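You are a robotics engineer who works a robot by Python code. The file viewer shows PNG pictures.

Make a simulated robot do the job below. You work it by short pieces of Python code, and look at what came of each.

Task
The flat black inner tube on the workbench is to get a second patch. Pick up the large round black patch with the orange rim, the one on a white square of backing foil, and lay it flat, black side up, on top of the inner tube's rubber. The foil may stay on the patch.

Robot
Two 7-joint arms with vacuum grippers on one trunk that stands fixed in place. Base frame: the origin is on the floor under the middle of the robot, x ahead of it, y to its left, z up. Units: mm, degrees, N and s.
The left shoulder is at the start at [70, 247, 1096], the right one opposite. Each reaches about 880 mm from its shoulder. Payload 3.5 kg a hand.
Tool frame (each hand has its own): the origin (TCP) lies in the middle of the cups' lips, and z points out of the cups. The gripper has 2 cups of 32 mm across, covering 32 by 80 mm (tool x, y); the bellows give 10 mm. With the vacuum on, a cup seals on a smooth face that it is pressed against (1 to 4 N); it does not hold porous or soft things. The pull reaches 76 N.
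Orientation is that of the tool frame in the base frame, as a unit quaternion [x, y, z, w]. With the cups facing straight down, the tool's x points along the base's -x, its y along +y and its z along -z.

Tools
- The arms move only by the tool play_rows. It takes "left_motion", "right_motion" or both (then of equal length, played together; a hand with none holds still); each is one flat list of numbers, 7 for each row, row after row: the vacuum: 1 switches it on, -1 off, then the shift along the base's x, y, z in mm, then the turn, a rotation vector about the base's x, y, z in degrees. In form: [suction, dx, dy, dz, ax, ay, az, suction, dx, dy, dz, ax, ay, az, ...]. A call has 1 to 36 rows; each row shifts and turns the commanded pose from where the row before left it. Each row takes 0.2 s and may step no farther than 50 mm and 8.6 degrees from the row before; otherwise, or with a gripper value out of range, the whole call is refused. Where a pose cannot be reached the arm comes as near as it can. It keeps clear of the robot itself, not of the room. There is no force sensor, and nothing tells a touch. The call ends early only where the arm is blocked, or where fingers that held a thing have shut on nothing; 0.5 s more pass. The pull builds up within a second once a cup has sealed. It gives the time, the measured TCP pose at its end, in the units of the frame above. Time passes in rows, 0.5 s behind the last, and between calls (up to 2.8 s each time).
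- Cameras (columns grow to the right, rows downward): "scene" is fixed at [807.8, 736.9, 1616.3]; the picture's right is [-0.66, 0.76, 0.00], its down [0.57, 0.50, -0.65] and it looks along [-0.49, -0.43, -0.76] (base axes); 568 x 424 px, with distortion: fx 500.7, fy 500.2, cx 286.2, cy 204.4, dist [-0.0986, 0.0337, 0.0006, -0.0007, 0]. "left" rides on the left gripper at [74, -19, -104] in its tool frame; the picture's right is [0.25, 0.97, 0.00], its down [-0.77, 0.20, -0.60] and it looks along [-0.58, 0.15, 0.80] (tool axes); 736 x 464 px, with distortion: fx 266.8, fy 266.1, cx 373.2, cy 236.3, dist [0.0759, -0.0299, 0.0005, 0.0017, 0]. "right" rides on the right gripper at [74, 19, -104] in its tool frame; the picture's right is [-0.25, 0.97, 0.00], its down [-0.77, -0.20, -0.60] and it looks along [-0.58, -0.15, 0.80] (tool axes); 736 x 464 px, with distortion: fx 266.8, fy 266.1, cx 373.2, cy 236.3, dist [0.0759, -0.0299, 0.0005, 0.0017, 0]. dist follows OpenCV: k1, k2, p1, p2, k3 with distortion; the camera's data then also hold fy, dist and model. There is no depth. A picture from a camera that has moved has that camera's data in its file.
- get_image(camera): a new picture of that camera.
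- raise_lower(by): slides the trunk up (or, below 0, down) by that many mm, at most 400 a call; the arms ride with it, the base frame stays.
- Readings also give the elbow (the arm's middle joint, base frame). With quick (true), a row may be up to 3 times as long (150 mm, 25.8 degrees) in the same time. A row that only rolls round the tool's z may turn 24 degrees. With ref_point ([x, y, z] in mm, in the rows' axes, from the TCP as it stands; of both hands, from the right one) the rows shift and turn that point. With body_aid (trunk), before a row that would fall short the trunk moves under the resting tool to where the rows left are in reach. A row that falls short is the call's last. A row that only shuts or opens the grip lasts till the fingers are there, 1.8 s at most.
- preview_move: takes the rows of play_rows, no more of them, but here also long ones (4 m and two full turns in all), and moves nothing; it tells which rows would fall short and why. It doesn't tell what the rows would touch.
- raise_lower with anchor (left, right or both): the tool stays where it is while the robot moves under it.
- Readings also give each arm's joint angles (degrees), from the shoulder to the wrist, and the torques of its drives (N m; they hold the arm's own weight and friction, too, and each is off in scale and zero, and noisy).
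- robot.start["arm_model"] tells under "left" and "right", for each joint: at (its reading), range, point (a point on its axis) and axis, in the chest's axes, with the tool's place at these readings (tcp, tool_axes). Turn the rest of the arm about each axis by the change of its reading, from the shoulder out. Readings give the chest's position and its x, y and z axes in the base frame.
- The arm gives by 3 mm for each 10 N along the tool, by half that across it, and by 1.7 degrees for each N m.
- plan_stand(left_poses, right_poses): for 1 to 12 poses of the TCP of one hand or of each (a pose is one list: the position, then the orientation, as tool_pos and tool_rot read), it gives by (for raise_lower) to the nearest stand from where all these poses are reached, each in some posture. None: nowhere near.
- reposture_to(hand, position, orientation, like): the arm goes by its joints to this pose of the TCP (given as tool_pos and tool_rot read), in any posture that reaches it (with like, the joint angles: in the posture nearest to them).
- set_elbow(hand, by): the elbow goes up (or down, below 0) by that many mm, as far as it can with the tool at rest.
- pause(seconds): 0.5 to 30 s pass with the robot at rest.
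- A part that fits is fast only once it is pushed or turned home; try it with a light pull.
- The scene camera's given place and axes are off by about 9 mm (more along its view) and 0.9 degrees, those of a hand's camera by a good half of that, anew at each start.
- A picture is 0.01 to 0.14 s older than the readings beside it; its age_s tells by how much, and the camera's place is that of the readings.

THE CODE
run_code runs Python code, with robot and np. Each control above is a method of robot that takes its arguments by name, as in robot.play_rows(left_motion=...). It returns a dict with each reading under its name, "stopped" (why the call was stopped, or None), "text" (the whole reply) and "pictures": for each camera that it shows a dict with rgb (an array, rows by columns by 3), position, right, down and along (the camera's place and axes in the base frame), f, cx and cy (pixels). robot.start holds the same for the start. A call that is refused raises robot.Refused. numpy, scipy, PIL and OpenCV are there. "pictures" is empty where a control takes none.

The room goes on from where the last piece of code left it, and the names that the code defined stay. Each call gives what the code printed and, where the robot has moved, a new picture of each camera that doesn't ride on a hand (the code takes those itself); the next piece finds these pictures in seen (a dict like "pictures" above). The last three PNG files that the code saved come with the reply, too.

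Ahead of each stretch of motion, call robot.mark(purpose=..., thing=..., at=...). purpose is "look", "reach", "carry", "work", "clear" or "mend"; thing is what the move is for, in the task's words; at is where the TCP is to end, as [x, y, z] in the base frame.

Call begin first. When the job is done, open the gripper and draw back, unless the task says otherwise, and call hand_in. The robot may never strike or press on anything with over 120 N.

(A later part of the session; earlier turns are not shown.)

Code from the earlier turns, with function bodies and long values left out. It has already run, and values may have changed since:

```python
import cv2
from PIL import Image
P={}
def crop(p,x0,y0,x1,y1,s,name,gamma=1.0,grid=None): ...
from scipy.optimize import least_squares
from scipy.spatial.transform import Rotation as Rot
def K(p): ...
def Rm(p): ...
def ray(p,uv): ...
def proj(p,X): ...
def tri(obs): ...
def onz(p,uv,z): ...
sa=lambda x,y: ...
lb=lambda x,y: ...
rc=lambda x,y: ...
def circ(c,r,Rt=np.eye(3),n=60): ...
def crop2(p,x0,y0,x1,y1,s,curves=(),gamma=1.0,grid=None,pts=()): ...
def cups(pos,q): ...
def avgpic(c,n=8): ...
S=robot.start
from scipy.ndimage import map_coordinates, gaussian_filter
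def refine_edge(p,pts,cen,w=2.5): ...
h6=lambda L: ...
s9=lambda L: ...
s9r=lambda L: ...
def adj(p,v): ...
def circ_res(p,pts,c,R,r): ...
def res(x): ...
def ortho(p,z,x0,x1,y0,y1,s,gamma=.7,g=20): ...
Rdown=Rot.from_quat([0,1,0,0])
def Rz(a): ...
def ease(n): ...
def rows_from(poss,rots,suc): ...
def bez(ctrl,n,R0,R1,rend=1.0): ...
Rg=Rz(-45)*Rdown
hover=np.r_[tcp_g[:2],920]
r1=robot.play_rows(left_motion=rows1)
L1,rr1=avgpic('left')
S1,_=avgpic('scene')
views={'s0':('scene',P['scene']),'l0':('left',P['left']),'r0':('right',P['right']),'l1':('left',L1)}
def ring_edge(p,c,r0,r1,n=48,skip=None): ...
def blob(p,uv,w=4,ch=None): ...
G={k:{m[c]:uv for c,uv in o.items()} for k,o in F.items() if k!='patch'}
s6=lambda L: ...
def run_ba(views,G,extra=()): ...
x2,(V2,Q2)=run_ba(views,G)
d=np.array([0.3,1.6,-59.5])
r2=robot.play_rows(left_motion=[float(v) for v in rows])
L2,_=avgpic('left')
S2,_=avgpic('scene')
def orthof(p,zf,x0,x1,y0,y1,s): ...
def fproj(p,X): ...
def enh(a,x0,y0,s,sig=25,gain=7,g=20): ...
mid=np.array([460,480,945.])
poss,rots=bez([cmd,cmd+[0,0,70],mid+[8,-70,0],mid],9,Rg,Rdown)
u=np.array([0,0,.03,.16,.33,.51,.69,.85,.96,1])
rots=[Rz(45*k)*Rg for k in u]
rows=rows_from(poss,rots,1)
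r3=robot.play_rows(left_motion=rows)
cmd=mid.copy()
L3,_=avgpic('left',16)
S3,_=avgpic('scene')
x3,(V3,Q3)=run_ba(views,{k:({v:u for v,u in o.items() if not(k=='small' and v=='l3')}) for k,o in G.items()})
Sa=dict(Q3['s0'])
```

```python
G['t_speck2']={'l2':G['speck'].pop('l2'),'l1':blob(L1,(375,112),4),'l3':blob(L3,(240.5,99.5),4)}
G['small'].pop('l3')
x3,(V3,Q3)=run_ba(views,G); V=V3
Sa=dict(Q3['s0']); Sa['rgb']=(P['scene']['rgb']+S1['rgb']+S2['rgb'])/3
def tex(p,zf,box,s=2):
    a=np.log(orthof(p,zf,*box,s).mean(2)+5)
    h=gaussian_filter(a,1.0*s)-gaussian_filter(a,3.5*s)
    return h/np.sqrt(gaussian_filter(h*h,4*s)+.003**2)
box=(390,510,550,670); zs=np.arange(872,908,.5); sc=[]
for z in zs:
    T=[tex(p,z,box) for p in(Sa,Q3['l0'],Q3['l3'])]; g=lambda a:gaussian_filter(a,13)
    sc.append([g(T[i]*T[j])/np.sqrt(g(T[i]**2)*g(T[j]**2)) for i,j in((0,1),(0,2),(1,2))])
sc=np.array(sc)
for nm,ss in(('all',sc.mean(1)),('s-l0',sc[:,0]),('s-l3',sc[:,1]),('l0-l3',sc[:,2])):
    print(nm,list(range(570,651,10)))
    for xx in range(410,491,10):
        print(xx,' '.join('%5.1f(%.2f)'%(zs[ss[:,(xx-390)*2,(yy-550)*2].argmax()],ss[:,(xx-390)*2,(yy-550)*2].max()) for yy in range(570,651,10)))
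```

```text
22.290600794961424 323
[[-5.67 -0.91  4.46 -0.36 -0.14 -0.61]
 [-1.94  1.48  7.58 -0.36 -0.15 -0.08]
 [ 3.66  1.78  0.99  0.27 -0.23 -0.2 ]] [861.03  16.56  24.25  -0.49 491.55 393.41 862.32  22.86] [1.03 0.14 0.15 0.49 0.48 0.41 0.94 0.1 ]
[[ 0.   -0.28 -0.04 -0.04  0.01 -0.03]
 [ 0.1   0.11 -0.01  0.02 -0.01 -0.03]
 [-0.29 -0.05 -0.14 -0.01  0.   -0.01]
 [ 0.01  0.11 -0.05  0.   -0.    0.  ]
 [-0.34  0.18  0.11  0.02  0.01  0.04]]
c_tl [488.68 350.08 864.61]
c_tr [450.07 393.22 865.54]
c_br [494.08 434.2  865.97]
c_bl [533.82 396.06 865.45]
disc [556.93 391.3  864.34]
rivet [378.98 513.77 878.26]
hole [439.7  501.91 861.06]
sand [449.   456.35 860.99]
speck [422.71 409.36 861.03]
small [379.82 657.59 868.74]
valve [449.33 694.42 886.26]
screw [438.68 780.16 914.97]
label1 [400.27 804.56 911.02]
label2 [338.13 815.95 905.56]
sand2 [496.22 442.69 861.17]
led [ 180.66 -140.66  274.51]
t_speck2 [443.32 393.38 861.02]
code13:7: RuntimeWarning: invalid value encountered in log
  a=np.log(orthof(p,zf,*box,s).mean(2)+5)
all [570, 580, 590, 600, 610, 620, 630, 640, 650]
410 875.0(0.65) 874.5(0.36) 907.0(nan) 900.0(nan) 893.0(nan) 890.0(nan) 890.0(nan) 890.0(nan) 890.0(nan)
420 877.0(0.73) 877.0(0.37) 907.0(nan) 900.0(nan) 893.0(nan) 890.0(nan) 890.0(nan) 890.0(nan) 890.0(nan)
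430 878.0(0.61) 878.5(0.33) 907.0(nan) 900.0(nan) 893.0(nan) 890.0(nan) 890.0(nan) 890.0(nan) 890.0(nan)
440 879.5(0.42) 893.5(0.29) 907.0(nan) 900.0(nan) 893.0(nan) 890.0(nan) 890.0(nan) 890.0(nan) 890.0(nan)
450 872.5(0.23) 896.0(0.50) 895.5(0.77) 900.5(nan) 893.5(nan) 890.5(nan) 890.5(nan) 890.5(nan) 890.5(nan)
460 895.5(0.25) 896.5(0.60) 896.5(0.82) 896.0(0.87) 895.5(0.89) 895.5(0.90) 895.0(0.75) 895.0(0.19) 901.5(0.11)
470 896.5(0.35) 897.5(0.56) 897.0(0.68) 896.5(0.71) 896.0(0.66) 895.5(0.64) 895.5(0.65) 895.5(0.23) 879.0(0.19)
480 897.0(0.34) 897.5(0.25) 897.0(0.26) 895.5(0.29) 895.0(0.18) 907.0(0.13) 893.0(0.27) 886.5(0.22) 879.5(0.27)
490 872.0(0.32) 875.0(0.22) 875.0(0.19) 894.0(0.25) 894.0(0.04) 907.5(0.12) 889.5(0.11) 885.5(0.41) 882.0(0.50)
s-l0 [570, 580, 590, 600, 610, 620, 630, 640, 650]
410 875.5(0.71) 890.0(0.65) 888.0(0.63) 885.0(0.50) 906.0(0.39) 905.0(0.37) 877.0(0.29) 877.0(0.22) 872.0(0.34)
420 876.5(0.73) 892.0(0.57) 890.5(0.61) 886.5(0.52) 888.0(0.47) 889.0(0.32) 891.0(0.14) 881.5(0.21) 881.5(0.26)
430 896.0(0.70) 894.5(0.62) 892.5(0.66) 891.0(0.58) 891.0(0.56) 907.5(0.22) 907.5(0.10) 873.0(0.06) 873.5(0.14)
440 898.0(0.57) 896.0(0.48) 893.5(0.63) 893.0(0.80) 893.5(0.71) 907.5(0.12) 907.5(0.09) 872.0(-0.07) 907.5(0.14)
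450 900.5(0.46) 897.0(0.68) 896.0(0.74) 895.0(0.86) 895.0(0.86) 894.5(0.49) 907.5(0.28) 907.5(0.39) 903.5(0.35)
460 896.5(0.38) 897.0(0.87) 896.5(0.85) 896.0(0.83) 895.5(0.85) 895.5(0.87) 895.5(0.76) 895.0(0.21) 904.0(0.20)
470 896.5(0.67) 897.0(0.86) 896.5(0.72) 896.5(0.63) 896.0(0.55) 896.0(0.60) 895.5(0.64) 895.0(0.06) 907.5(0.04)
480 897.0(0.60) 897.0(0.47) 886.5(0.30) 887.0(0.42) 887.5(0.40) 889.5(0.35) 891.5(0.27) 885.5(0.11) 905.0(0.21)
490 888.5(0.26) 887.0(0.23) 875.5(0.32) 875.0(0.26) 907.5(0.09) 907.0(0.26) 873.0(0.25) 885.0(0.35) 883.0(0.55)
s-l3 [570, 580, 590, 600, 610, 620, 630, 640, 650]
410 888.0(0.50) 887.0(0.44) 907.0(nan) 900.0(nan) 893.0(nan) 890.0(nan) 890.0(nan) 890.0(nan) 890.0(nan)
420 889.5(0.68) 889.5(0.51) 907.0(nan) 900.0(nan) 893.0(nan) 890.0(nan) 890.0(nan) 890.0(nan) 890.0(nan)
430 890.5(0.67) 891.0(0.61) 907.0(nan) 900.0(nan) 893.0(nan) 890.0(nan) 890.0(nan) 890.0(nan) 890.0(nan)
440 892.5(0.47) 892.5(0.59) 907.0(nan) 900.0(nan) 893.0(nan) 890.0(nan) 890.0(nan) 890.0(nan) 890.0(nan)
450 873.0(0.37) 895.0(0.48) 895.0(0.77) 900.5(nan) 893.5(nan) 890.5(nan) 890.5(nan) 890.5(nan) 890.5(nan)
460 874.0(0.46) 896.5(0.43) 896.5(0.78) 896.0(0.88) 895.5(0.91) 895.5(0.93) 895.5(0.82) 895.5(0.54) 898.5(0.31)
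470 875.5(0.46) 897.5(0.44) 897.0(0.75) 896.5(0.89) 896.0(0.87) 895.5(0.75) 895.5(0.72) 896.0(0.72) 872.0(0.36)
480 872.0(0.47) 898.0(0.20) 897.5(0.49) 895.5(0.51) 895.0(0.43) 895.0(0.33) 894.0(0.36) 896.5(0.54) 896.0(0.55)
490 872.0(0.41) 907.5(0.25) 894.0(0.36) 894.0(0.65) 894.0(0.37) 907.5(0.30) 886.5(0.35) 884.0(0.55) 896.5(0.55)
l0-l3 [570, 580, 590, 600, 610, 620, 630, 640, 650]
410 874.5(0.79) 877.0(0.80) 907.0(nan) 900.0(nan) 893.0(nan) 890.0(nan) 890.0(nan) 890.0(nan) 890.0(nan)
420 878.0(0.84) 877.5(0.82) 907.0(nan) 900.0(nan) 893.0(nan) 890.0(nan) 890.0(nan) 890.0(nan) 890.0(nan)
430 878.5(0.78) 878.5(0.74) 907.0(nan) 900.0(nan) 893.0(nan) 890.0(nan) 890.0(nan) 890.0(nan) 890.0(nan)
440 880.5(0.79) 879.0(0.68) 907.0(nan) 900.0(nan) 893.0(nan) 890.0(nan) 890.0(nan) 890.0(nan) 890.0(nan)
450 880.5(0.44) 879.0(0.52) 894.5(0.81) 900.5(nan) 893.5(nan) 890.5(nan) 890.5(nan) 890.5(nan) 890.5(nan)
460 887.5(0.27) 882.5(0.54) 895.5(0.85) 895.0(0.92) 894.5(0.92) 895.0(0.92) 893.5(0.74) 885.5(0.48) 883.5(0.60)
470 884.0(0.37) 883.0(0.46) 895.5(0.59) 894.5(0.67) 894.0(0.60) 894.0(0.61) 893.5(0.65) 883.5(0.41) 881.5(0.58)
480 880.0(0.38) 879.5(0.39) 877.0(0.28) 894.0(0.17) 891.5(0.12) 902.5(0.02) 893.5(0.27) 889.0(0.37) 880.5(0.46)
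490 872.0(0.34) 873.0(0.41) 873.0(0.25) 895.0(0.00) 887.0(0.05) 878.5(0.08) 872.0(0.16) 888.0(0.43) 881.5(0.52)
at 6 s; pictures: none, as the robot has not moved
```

```python
R3=Rot.from_quat(r3['left_tool_rot']); 
pts=ring_edge(Q3['l3'],np.array([460.5,504.5,943.5]),19,28)
s=least_squares(lambda c:circ_res(Q3['l3'],pts,c,np.eye(3),x3[25]),[460,504,943],loss='soft_l1')
print('held patch',s.x,len(pts),'cmd',cmd)
n=np.array([-.075,.04,1]); n/=np.linalg.norm(n)
Rp=Rot.from_rotvec(np.cross([0,0,1],n))*Rdown
goal=np.array([459.,598.5,896.0])-Rp.apply([0,24,0])
poss,rots=bez([cmd,cmd+[0,60,0],goal+n*50,goal],9,Rdown,Rp,.8)
print(poss)
rows=rows_from(poss,rots,1)
pv=robot.preview_move(left_motion=rows); print(pv['text'])
assert 'every row' in pv['text'] and np.linalg.norm(s.x-cmd-[0,24,0])<6
robot.mark(purpose='carry',thing='large round black patch onto the inner tube',at=[float(v) for v in goal])
r4=robot.play_rows(left_motion=rows); cmd=goal.copy()
print(r4['text'])
L4,_=avgpic('left'); S4,_=avgpic('scene')
Image.fromarray(crop2(L4,200,60,640,360,3,(),.7,20)).save('a.png')
Image.fromarray(crop2(S4,290,250,460,410,6,(),.7,20)).save('b.png')
```

```text
held patch [458.91 503.2  944.65] 23 cmd [460. 480. 945.]
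[[460.   480.   945.  ]
 [459.99 483.75 945.  ]
 [459.91 494.55 945.01]
 [459.59 511.09 944.84]
 [458.91 531.33 943.65]
 [458.   552.33 938.98]
 [457.54 568.17 926.83]
 [458.03 573.82 911.43]
 [458.69 574.6  900.69]
 [458.96 574.52 896.96]]
every row is in reach
time_s: 8.0
left_tool_pos: [459.6, 575.3, 896.8]
left_tool_rot: [0.002, 0.999, -0.02, 0.038]
left_joint angles: [132.1, 17.0, -50.8, 95.4, -38.2, -32.3, -24.0]
left_joint torques: [16.62, -6.96, -3.49, -4.93, -0.19, 0.15, 0.03]
left_elbow: [330.3, 374.4, 1306.5]
right_tool_pos: [455.2, 53.2, 1171.9]
right_tool_rot: [-0.001, 1.0, 0.0, 0.0]
right_joint angles: [152.7, -10.6, 57.8, 75.2, 64.0, -70.5, -5.9]
right_joint torques: [13.6, 8.44, 1.76, -6.04, 0.02, -0.08, -0.09]
right_elbow: [245.1, -154.7, 1396.7]
left joints allow a turn about the tool's z of: [160.0, -240.0]
trunk travel left (down, up): [-592.0, 248.0]
chest position: [-0.4, -0.9, 1096.8]
chest axes: [[1.0, 0.0, -0.0001], [0.0, 1.0, -0.0002], [0.0001, 0.0002, 1.0]]
at 8 s; pictures: scene, a.png, b.png
```

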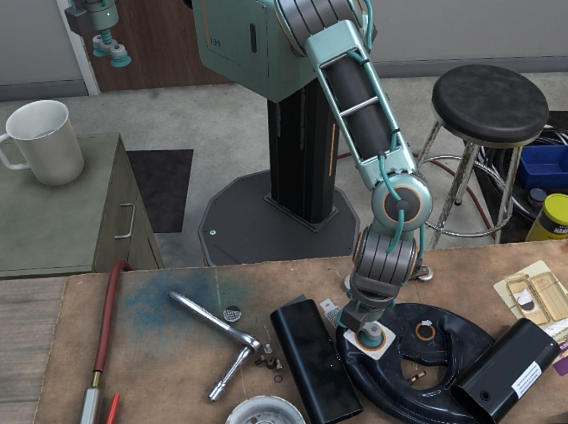

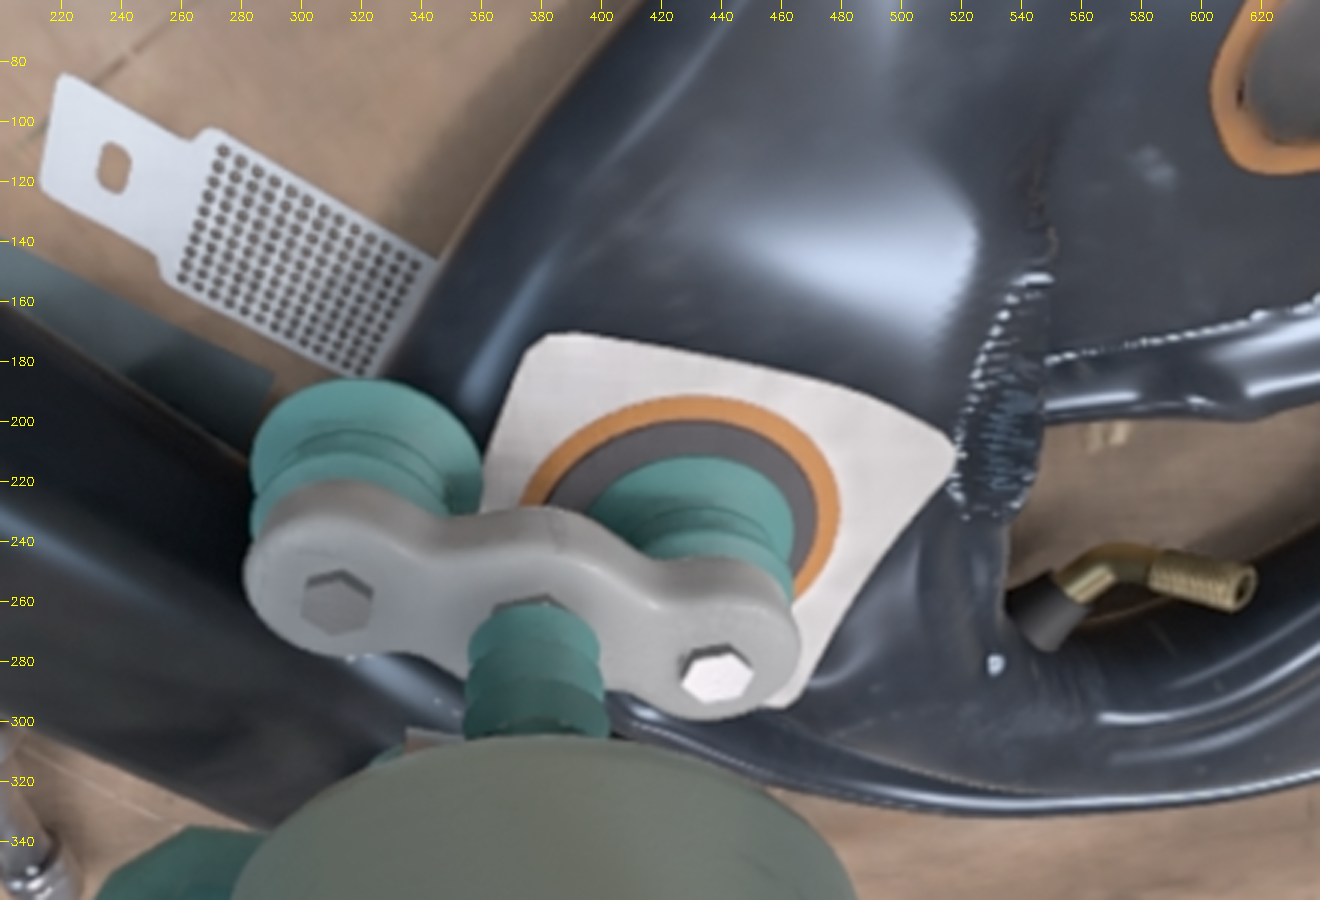

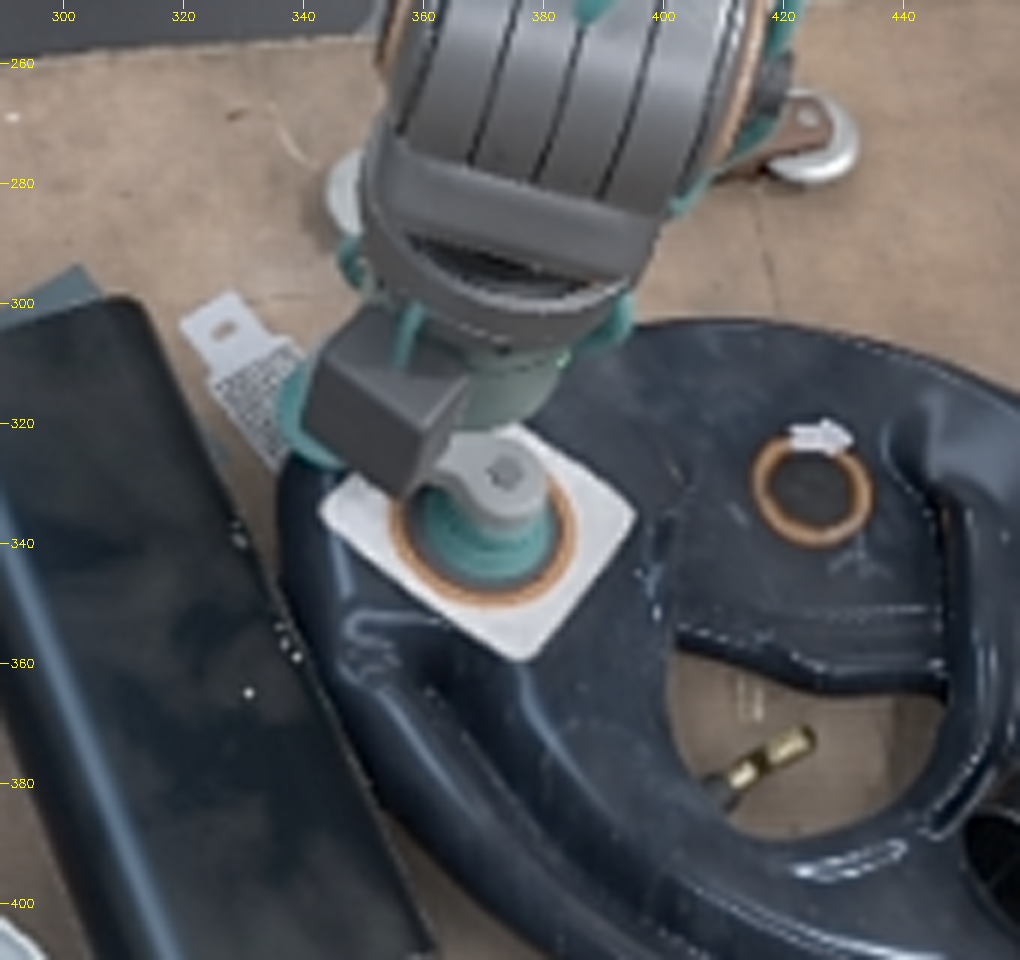

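```python
def shift(a,b,box):
    x0,y0,x1,y1=box
    f=lambda p:(lambda g:np.hypot(*np.gradient(gaussian_filter(g,.8))))((p['rgb'][...,1]-p['rgb'][...,0])/(p['rgb'].sum(2)+20))[y0:y1,x0:x1].astype(np.float32)
    w=np.eye(2,3,dtype=np.float32); cc,w=cv2.findTransformECC(f(a),f(b),w,cv2.MOTION_TRANSLATION,(3,100,1e-6),None,1); return w[:,2],round(cc,2)
for nm,p in(('l0',P['left']),('l1',L1),('l2',L2),('l4',L4)):
    print(nm,shift(L3,p,(292,212,345,236)),shift(L3,p,(402,232,455,255)))
AM=S['arm_model']['left']
def fk(q):
    pts=np.array(AM['point'],float);ax=np.array(AM['axis'],float);t=np.array(AM['tcp'],float)
    for i in range(7):
        R=Rot.from_rotvec(ax[i]*np.radians(q[i]-AM['at'][i])); c=pts[i].copy()
        pts[i:]=R.apply(pts[i:]-c)+c; ax[i:]=R.apply(ax[i:]); t=R.apply(t-c)+c
    return pts/1000,ax,t/1000
def regs(r):
    pts,ax,t=fk(r['left_joint angles']); J=lambda X,n:np.array([np.cross(ax[i],X-pts[i])[2] if i<n else 0 for i in range(7)])
    return np.c_[J(pts[3],3),J(pts[5],5)][:4],J(t,7)[:4],np.array(r['left_joint torques'])[:4]
A=np.vstack([regs(r)[0] for r in(S,r1,r3)]);b=np.concatenate([regs(r)[2] for r in(S,r1,r3)]);w=np.linalg.lstsq(A,b,rcond=None)[0]
for nm,r in(('start',S),('hover',r1),('press',r2),('mid',r3),('place',r4)):
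    a,J,t=regs(r);e=t-a@w;print(nm,e,'Fz',-(e@J)/(J@J))
Q4=adj(L4,V['left']); Q4s=adj(S4,V['scene'])
print(onz(Q4,(200+114/3-.5,60+168/3-.5),861.06))
Rt=Rot.from_quat(r4['left_tool_rot']).as_matrix()
pts=ring_edge(Q4,np.array([459,598.5,897]),19,28)
print(least_squares(lambda c:circ_res(Q4,pts,c,Rt,x3[25]),[459,598,897],loss='soft_l1').x)
```

```text
l0 (array([ 0.41, -0.42], dtype=float32), 0.99) (array([-0.3 , -0.69], dtype=float32), 0.99)
l1 (array([ 0.24, -0.6 ], dtype=float32), 0.99) (array([-0.92, -0.71], dtype=float32), 0.97)
l2 (array([ 0.11, -0.16], dtype=float32), 0.99) (array([-0.73, -0.14], dtype=float32), 0.97)
l4 (array([ 0.05, -0.03], dtype=float32), 0.99) (array([-0.26, -0.1 ], dtype=float32), 0.99)
start [ 0.74  0.77 -0.47 -0.86] Fz -1.4727828787276662
hover [ 0.92  0.02 -0.37 -0.65] Fz -2.3597131000417373
press [-2.33  1.02  1.28  0.45] Fz 5.963415188277999
mid [-1.32  1.69 -0.12  0.55] Fz 3.693101904596237
place [-0.13  1.18  0.23  0.44] Fz 1.6577725162104435
[440.72 502.39 861.06]
[458.78 597.95 896.86]
at 8 s; pictures: none, as the robot has not moved
```

```python
up=cmd+n*120
poss,rots=bez([cmd,up],6,Rp,Rp)
rows=[-1,0,0,0,0,0,0]*2+rows_from(poss,rots,-1)
robot.mark(purpose='clear',thing='large round black patch on the inner tube',at=[float(v) for v in up])
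r5=robot.play_rows(left_motion=rows); cmd=up.copy()
print(r5['text'])
L5,_=avgpic('left'); S5,_=avgpic('scene')
Image.fromarray(crop2(L5,200,20,640,300,3,(),.7,20)).save('a.png')
Image.fromarray(crop2(S5,290,250,460,410,6,(),.7,20)).save('b.png')
g=np.median(S5['rgb']/(P['scene']['rgb']+1))
Image.fromarray(cv2.resize(np.clip(np.abs(S5['rgb']/g-P['scene']['rgb'])*4,0,255).astype(np.uint8),None,fx=2,fy=2)).save('c.png')
Q5=adj(L5,V['left']); Q5s=adj(S5,V['scene']); c0=np.array([458.8,598,896.9])
try:
    pa=ring_edge(Q5,c0,17,29); pb=ring_edge(Q5s,c0,17,29)
    def f(v):
        R=Rot.from_rotvec(np.radians([v[3],v[4],0])).as_matrix()
        return np.r_[circ_res(Q5,pa,v[:3],R,x3[25]),circ_res(Q5s,pb,v[:3],R,x3[25])]
    print(len(pa),len(pb),least_squares(f,np.r_[c0,0,0],loss='soft_l1').x)
except Exception as e: print(e)
```

```text
time_s: 10.5
left_tool_pos: [450.7, 578.5, 1015.5]
left_tool_rot: [0.003, 0.999, -0.019, 0.038]
left_joint angles: [144.9, 13.5, -56.0, 93.3, -40.8, -46.9, -21.8]
left_joint torques: [15.83, -8.35, -3.24, -8.02, -0.16, 0.12, 0.09]
left_elbow: [280.3, 356.0, 1362.4]
right_tool_pos: [455.3, 53.3, 1171.7]
right_tool_rot: [-0.001, 1.0, 0.0, -0.001]
right_joint angles: [152.7, -10.6, 57.8, 75.2, 64.0, -70.5, -5.9]
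right_joint torques: [13.95, 9.63, 2.41, -5.63, -0.08, 0.04, 0.01]
right_elbow: [245.1, -154.7, 1396.7]
left joints allow a turn about the tool's z of: [170.0, -250.0]
trunk travel left (down, up): [-592.0, 248.0]
chest position: [-0.3, -0.8, 1096.7]
chest axes: [[1.0, 0.0, -0.0001], [0.0, 1.0, -0.0002], [0.0001, 0.0002, 1.0]]
48 48 [458.97 598.46 897.71  -1.89  -5.83]
at 11 s; pictures: scene, a.png, b.png, c.png
```

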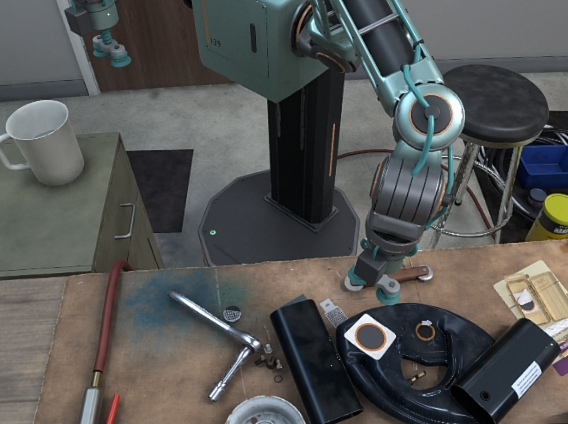

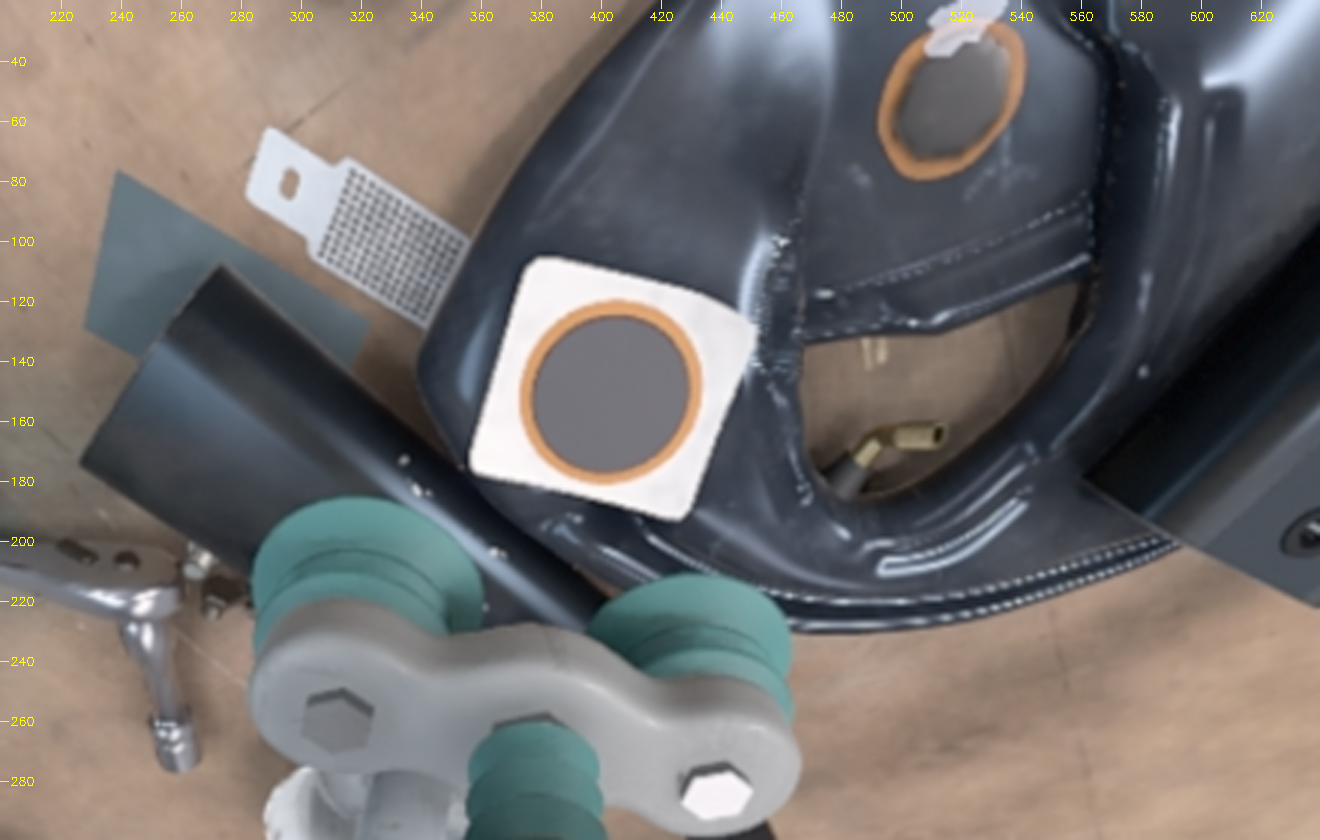

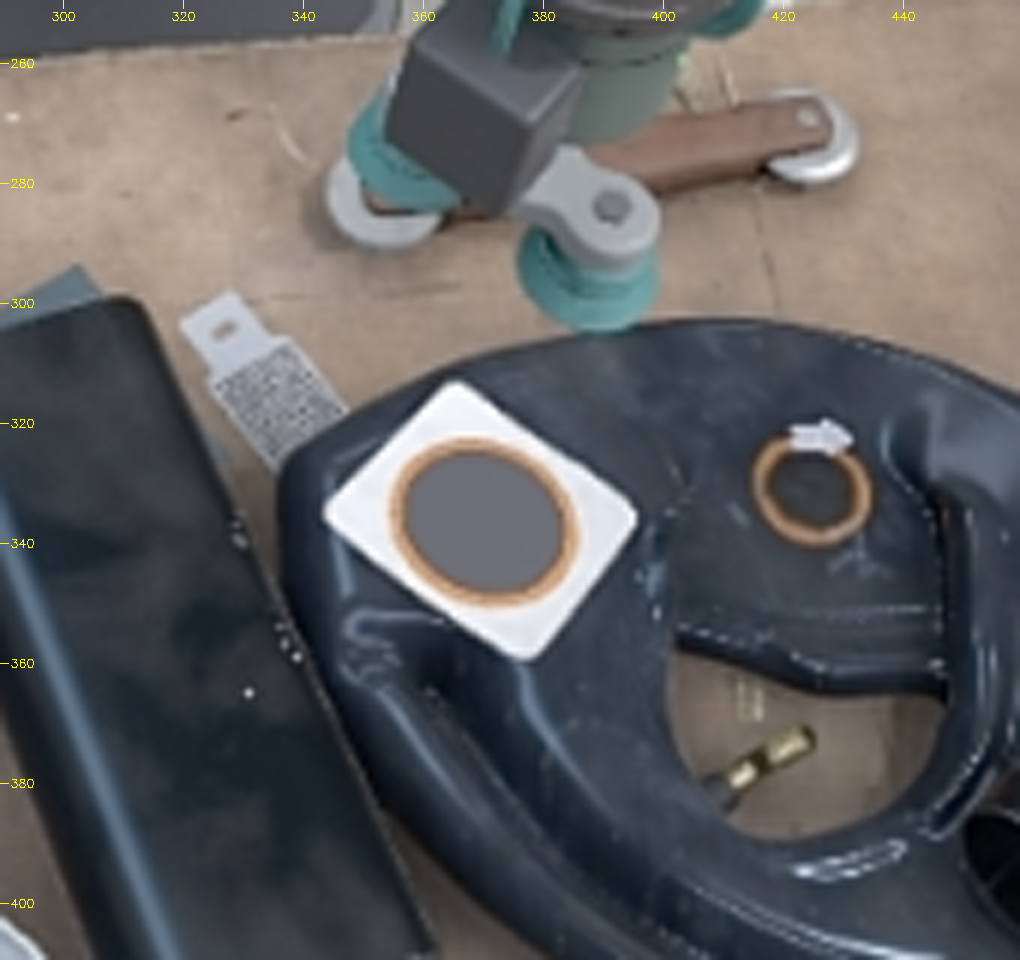

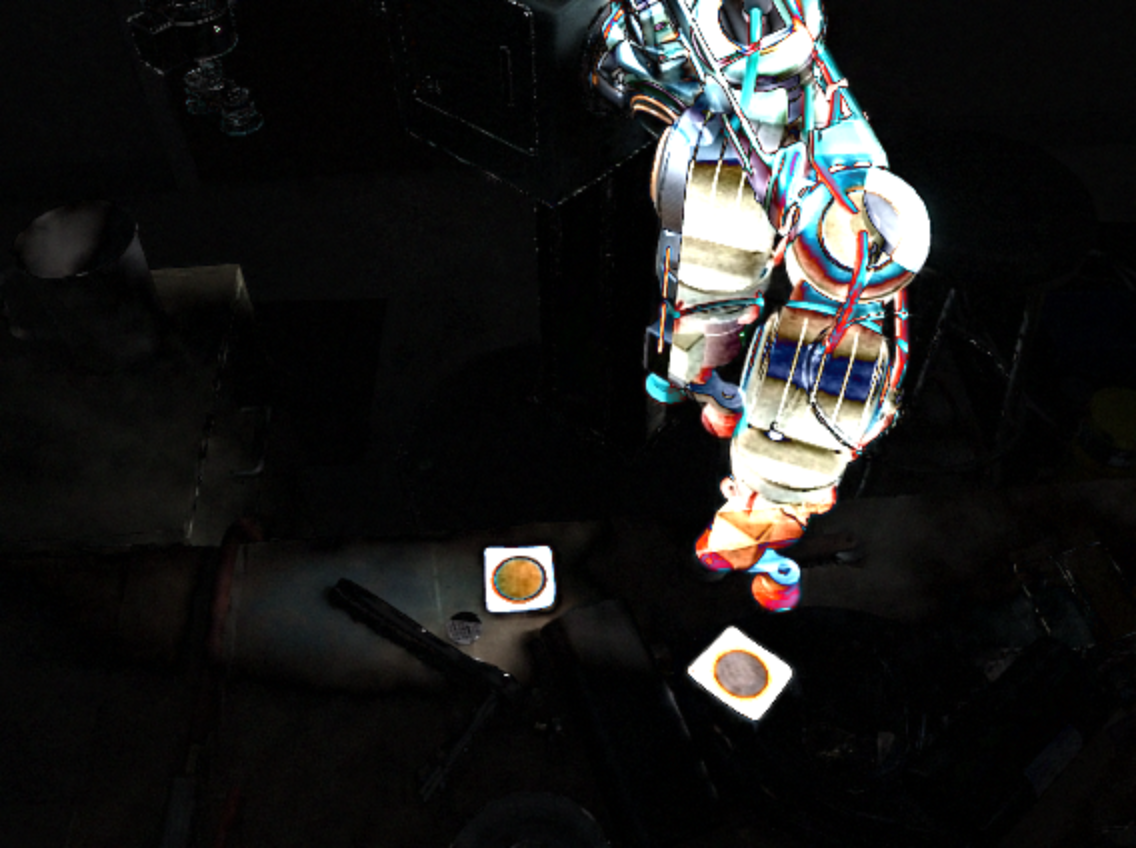

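Request:
hand_in()

```text
Handed in.
```

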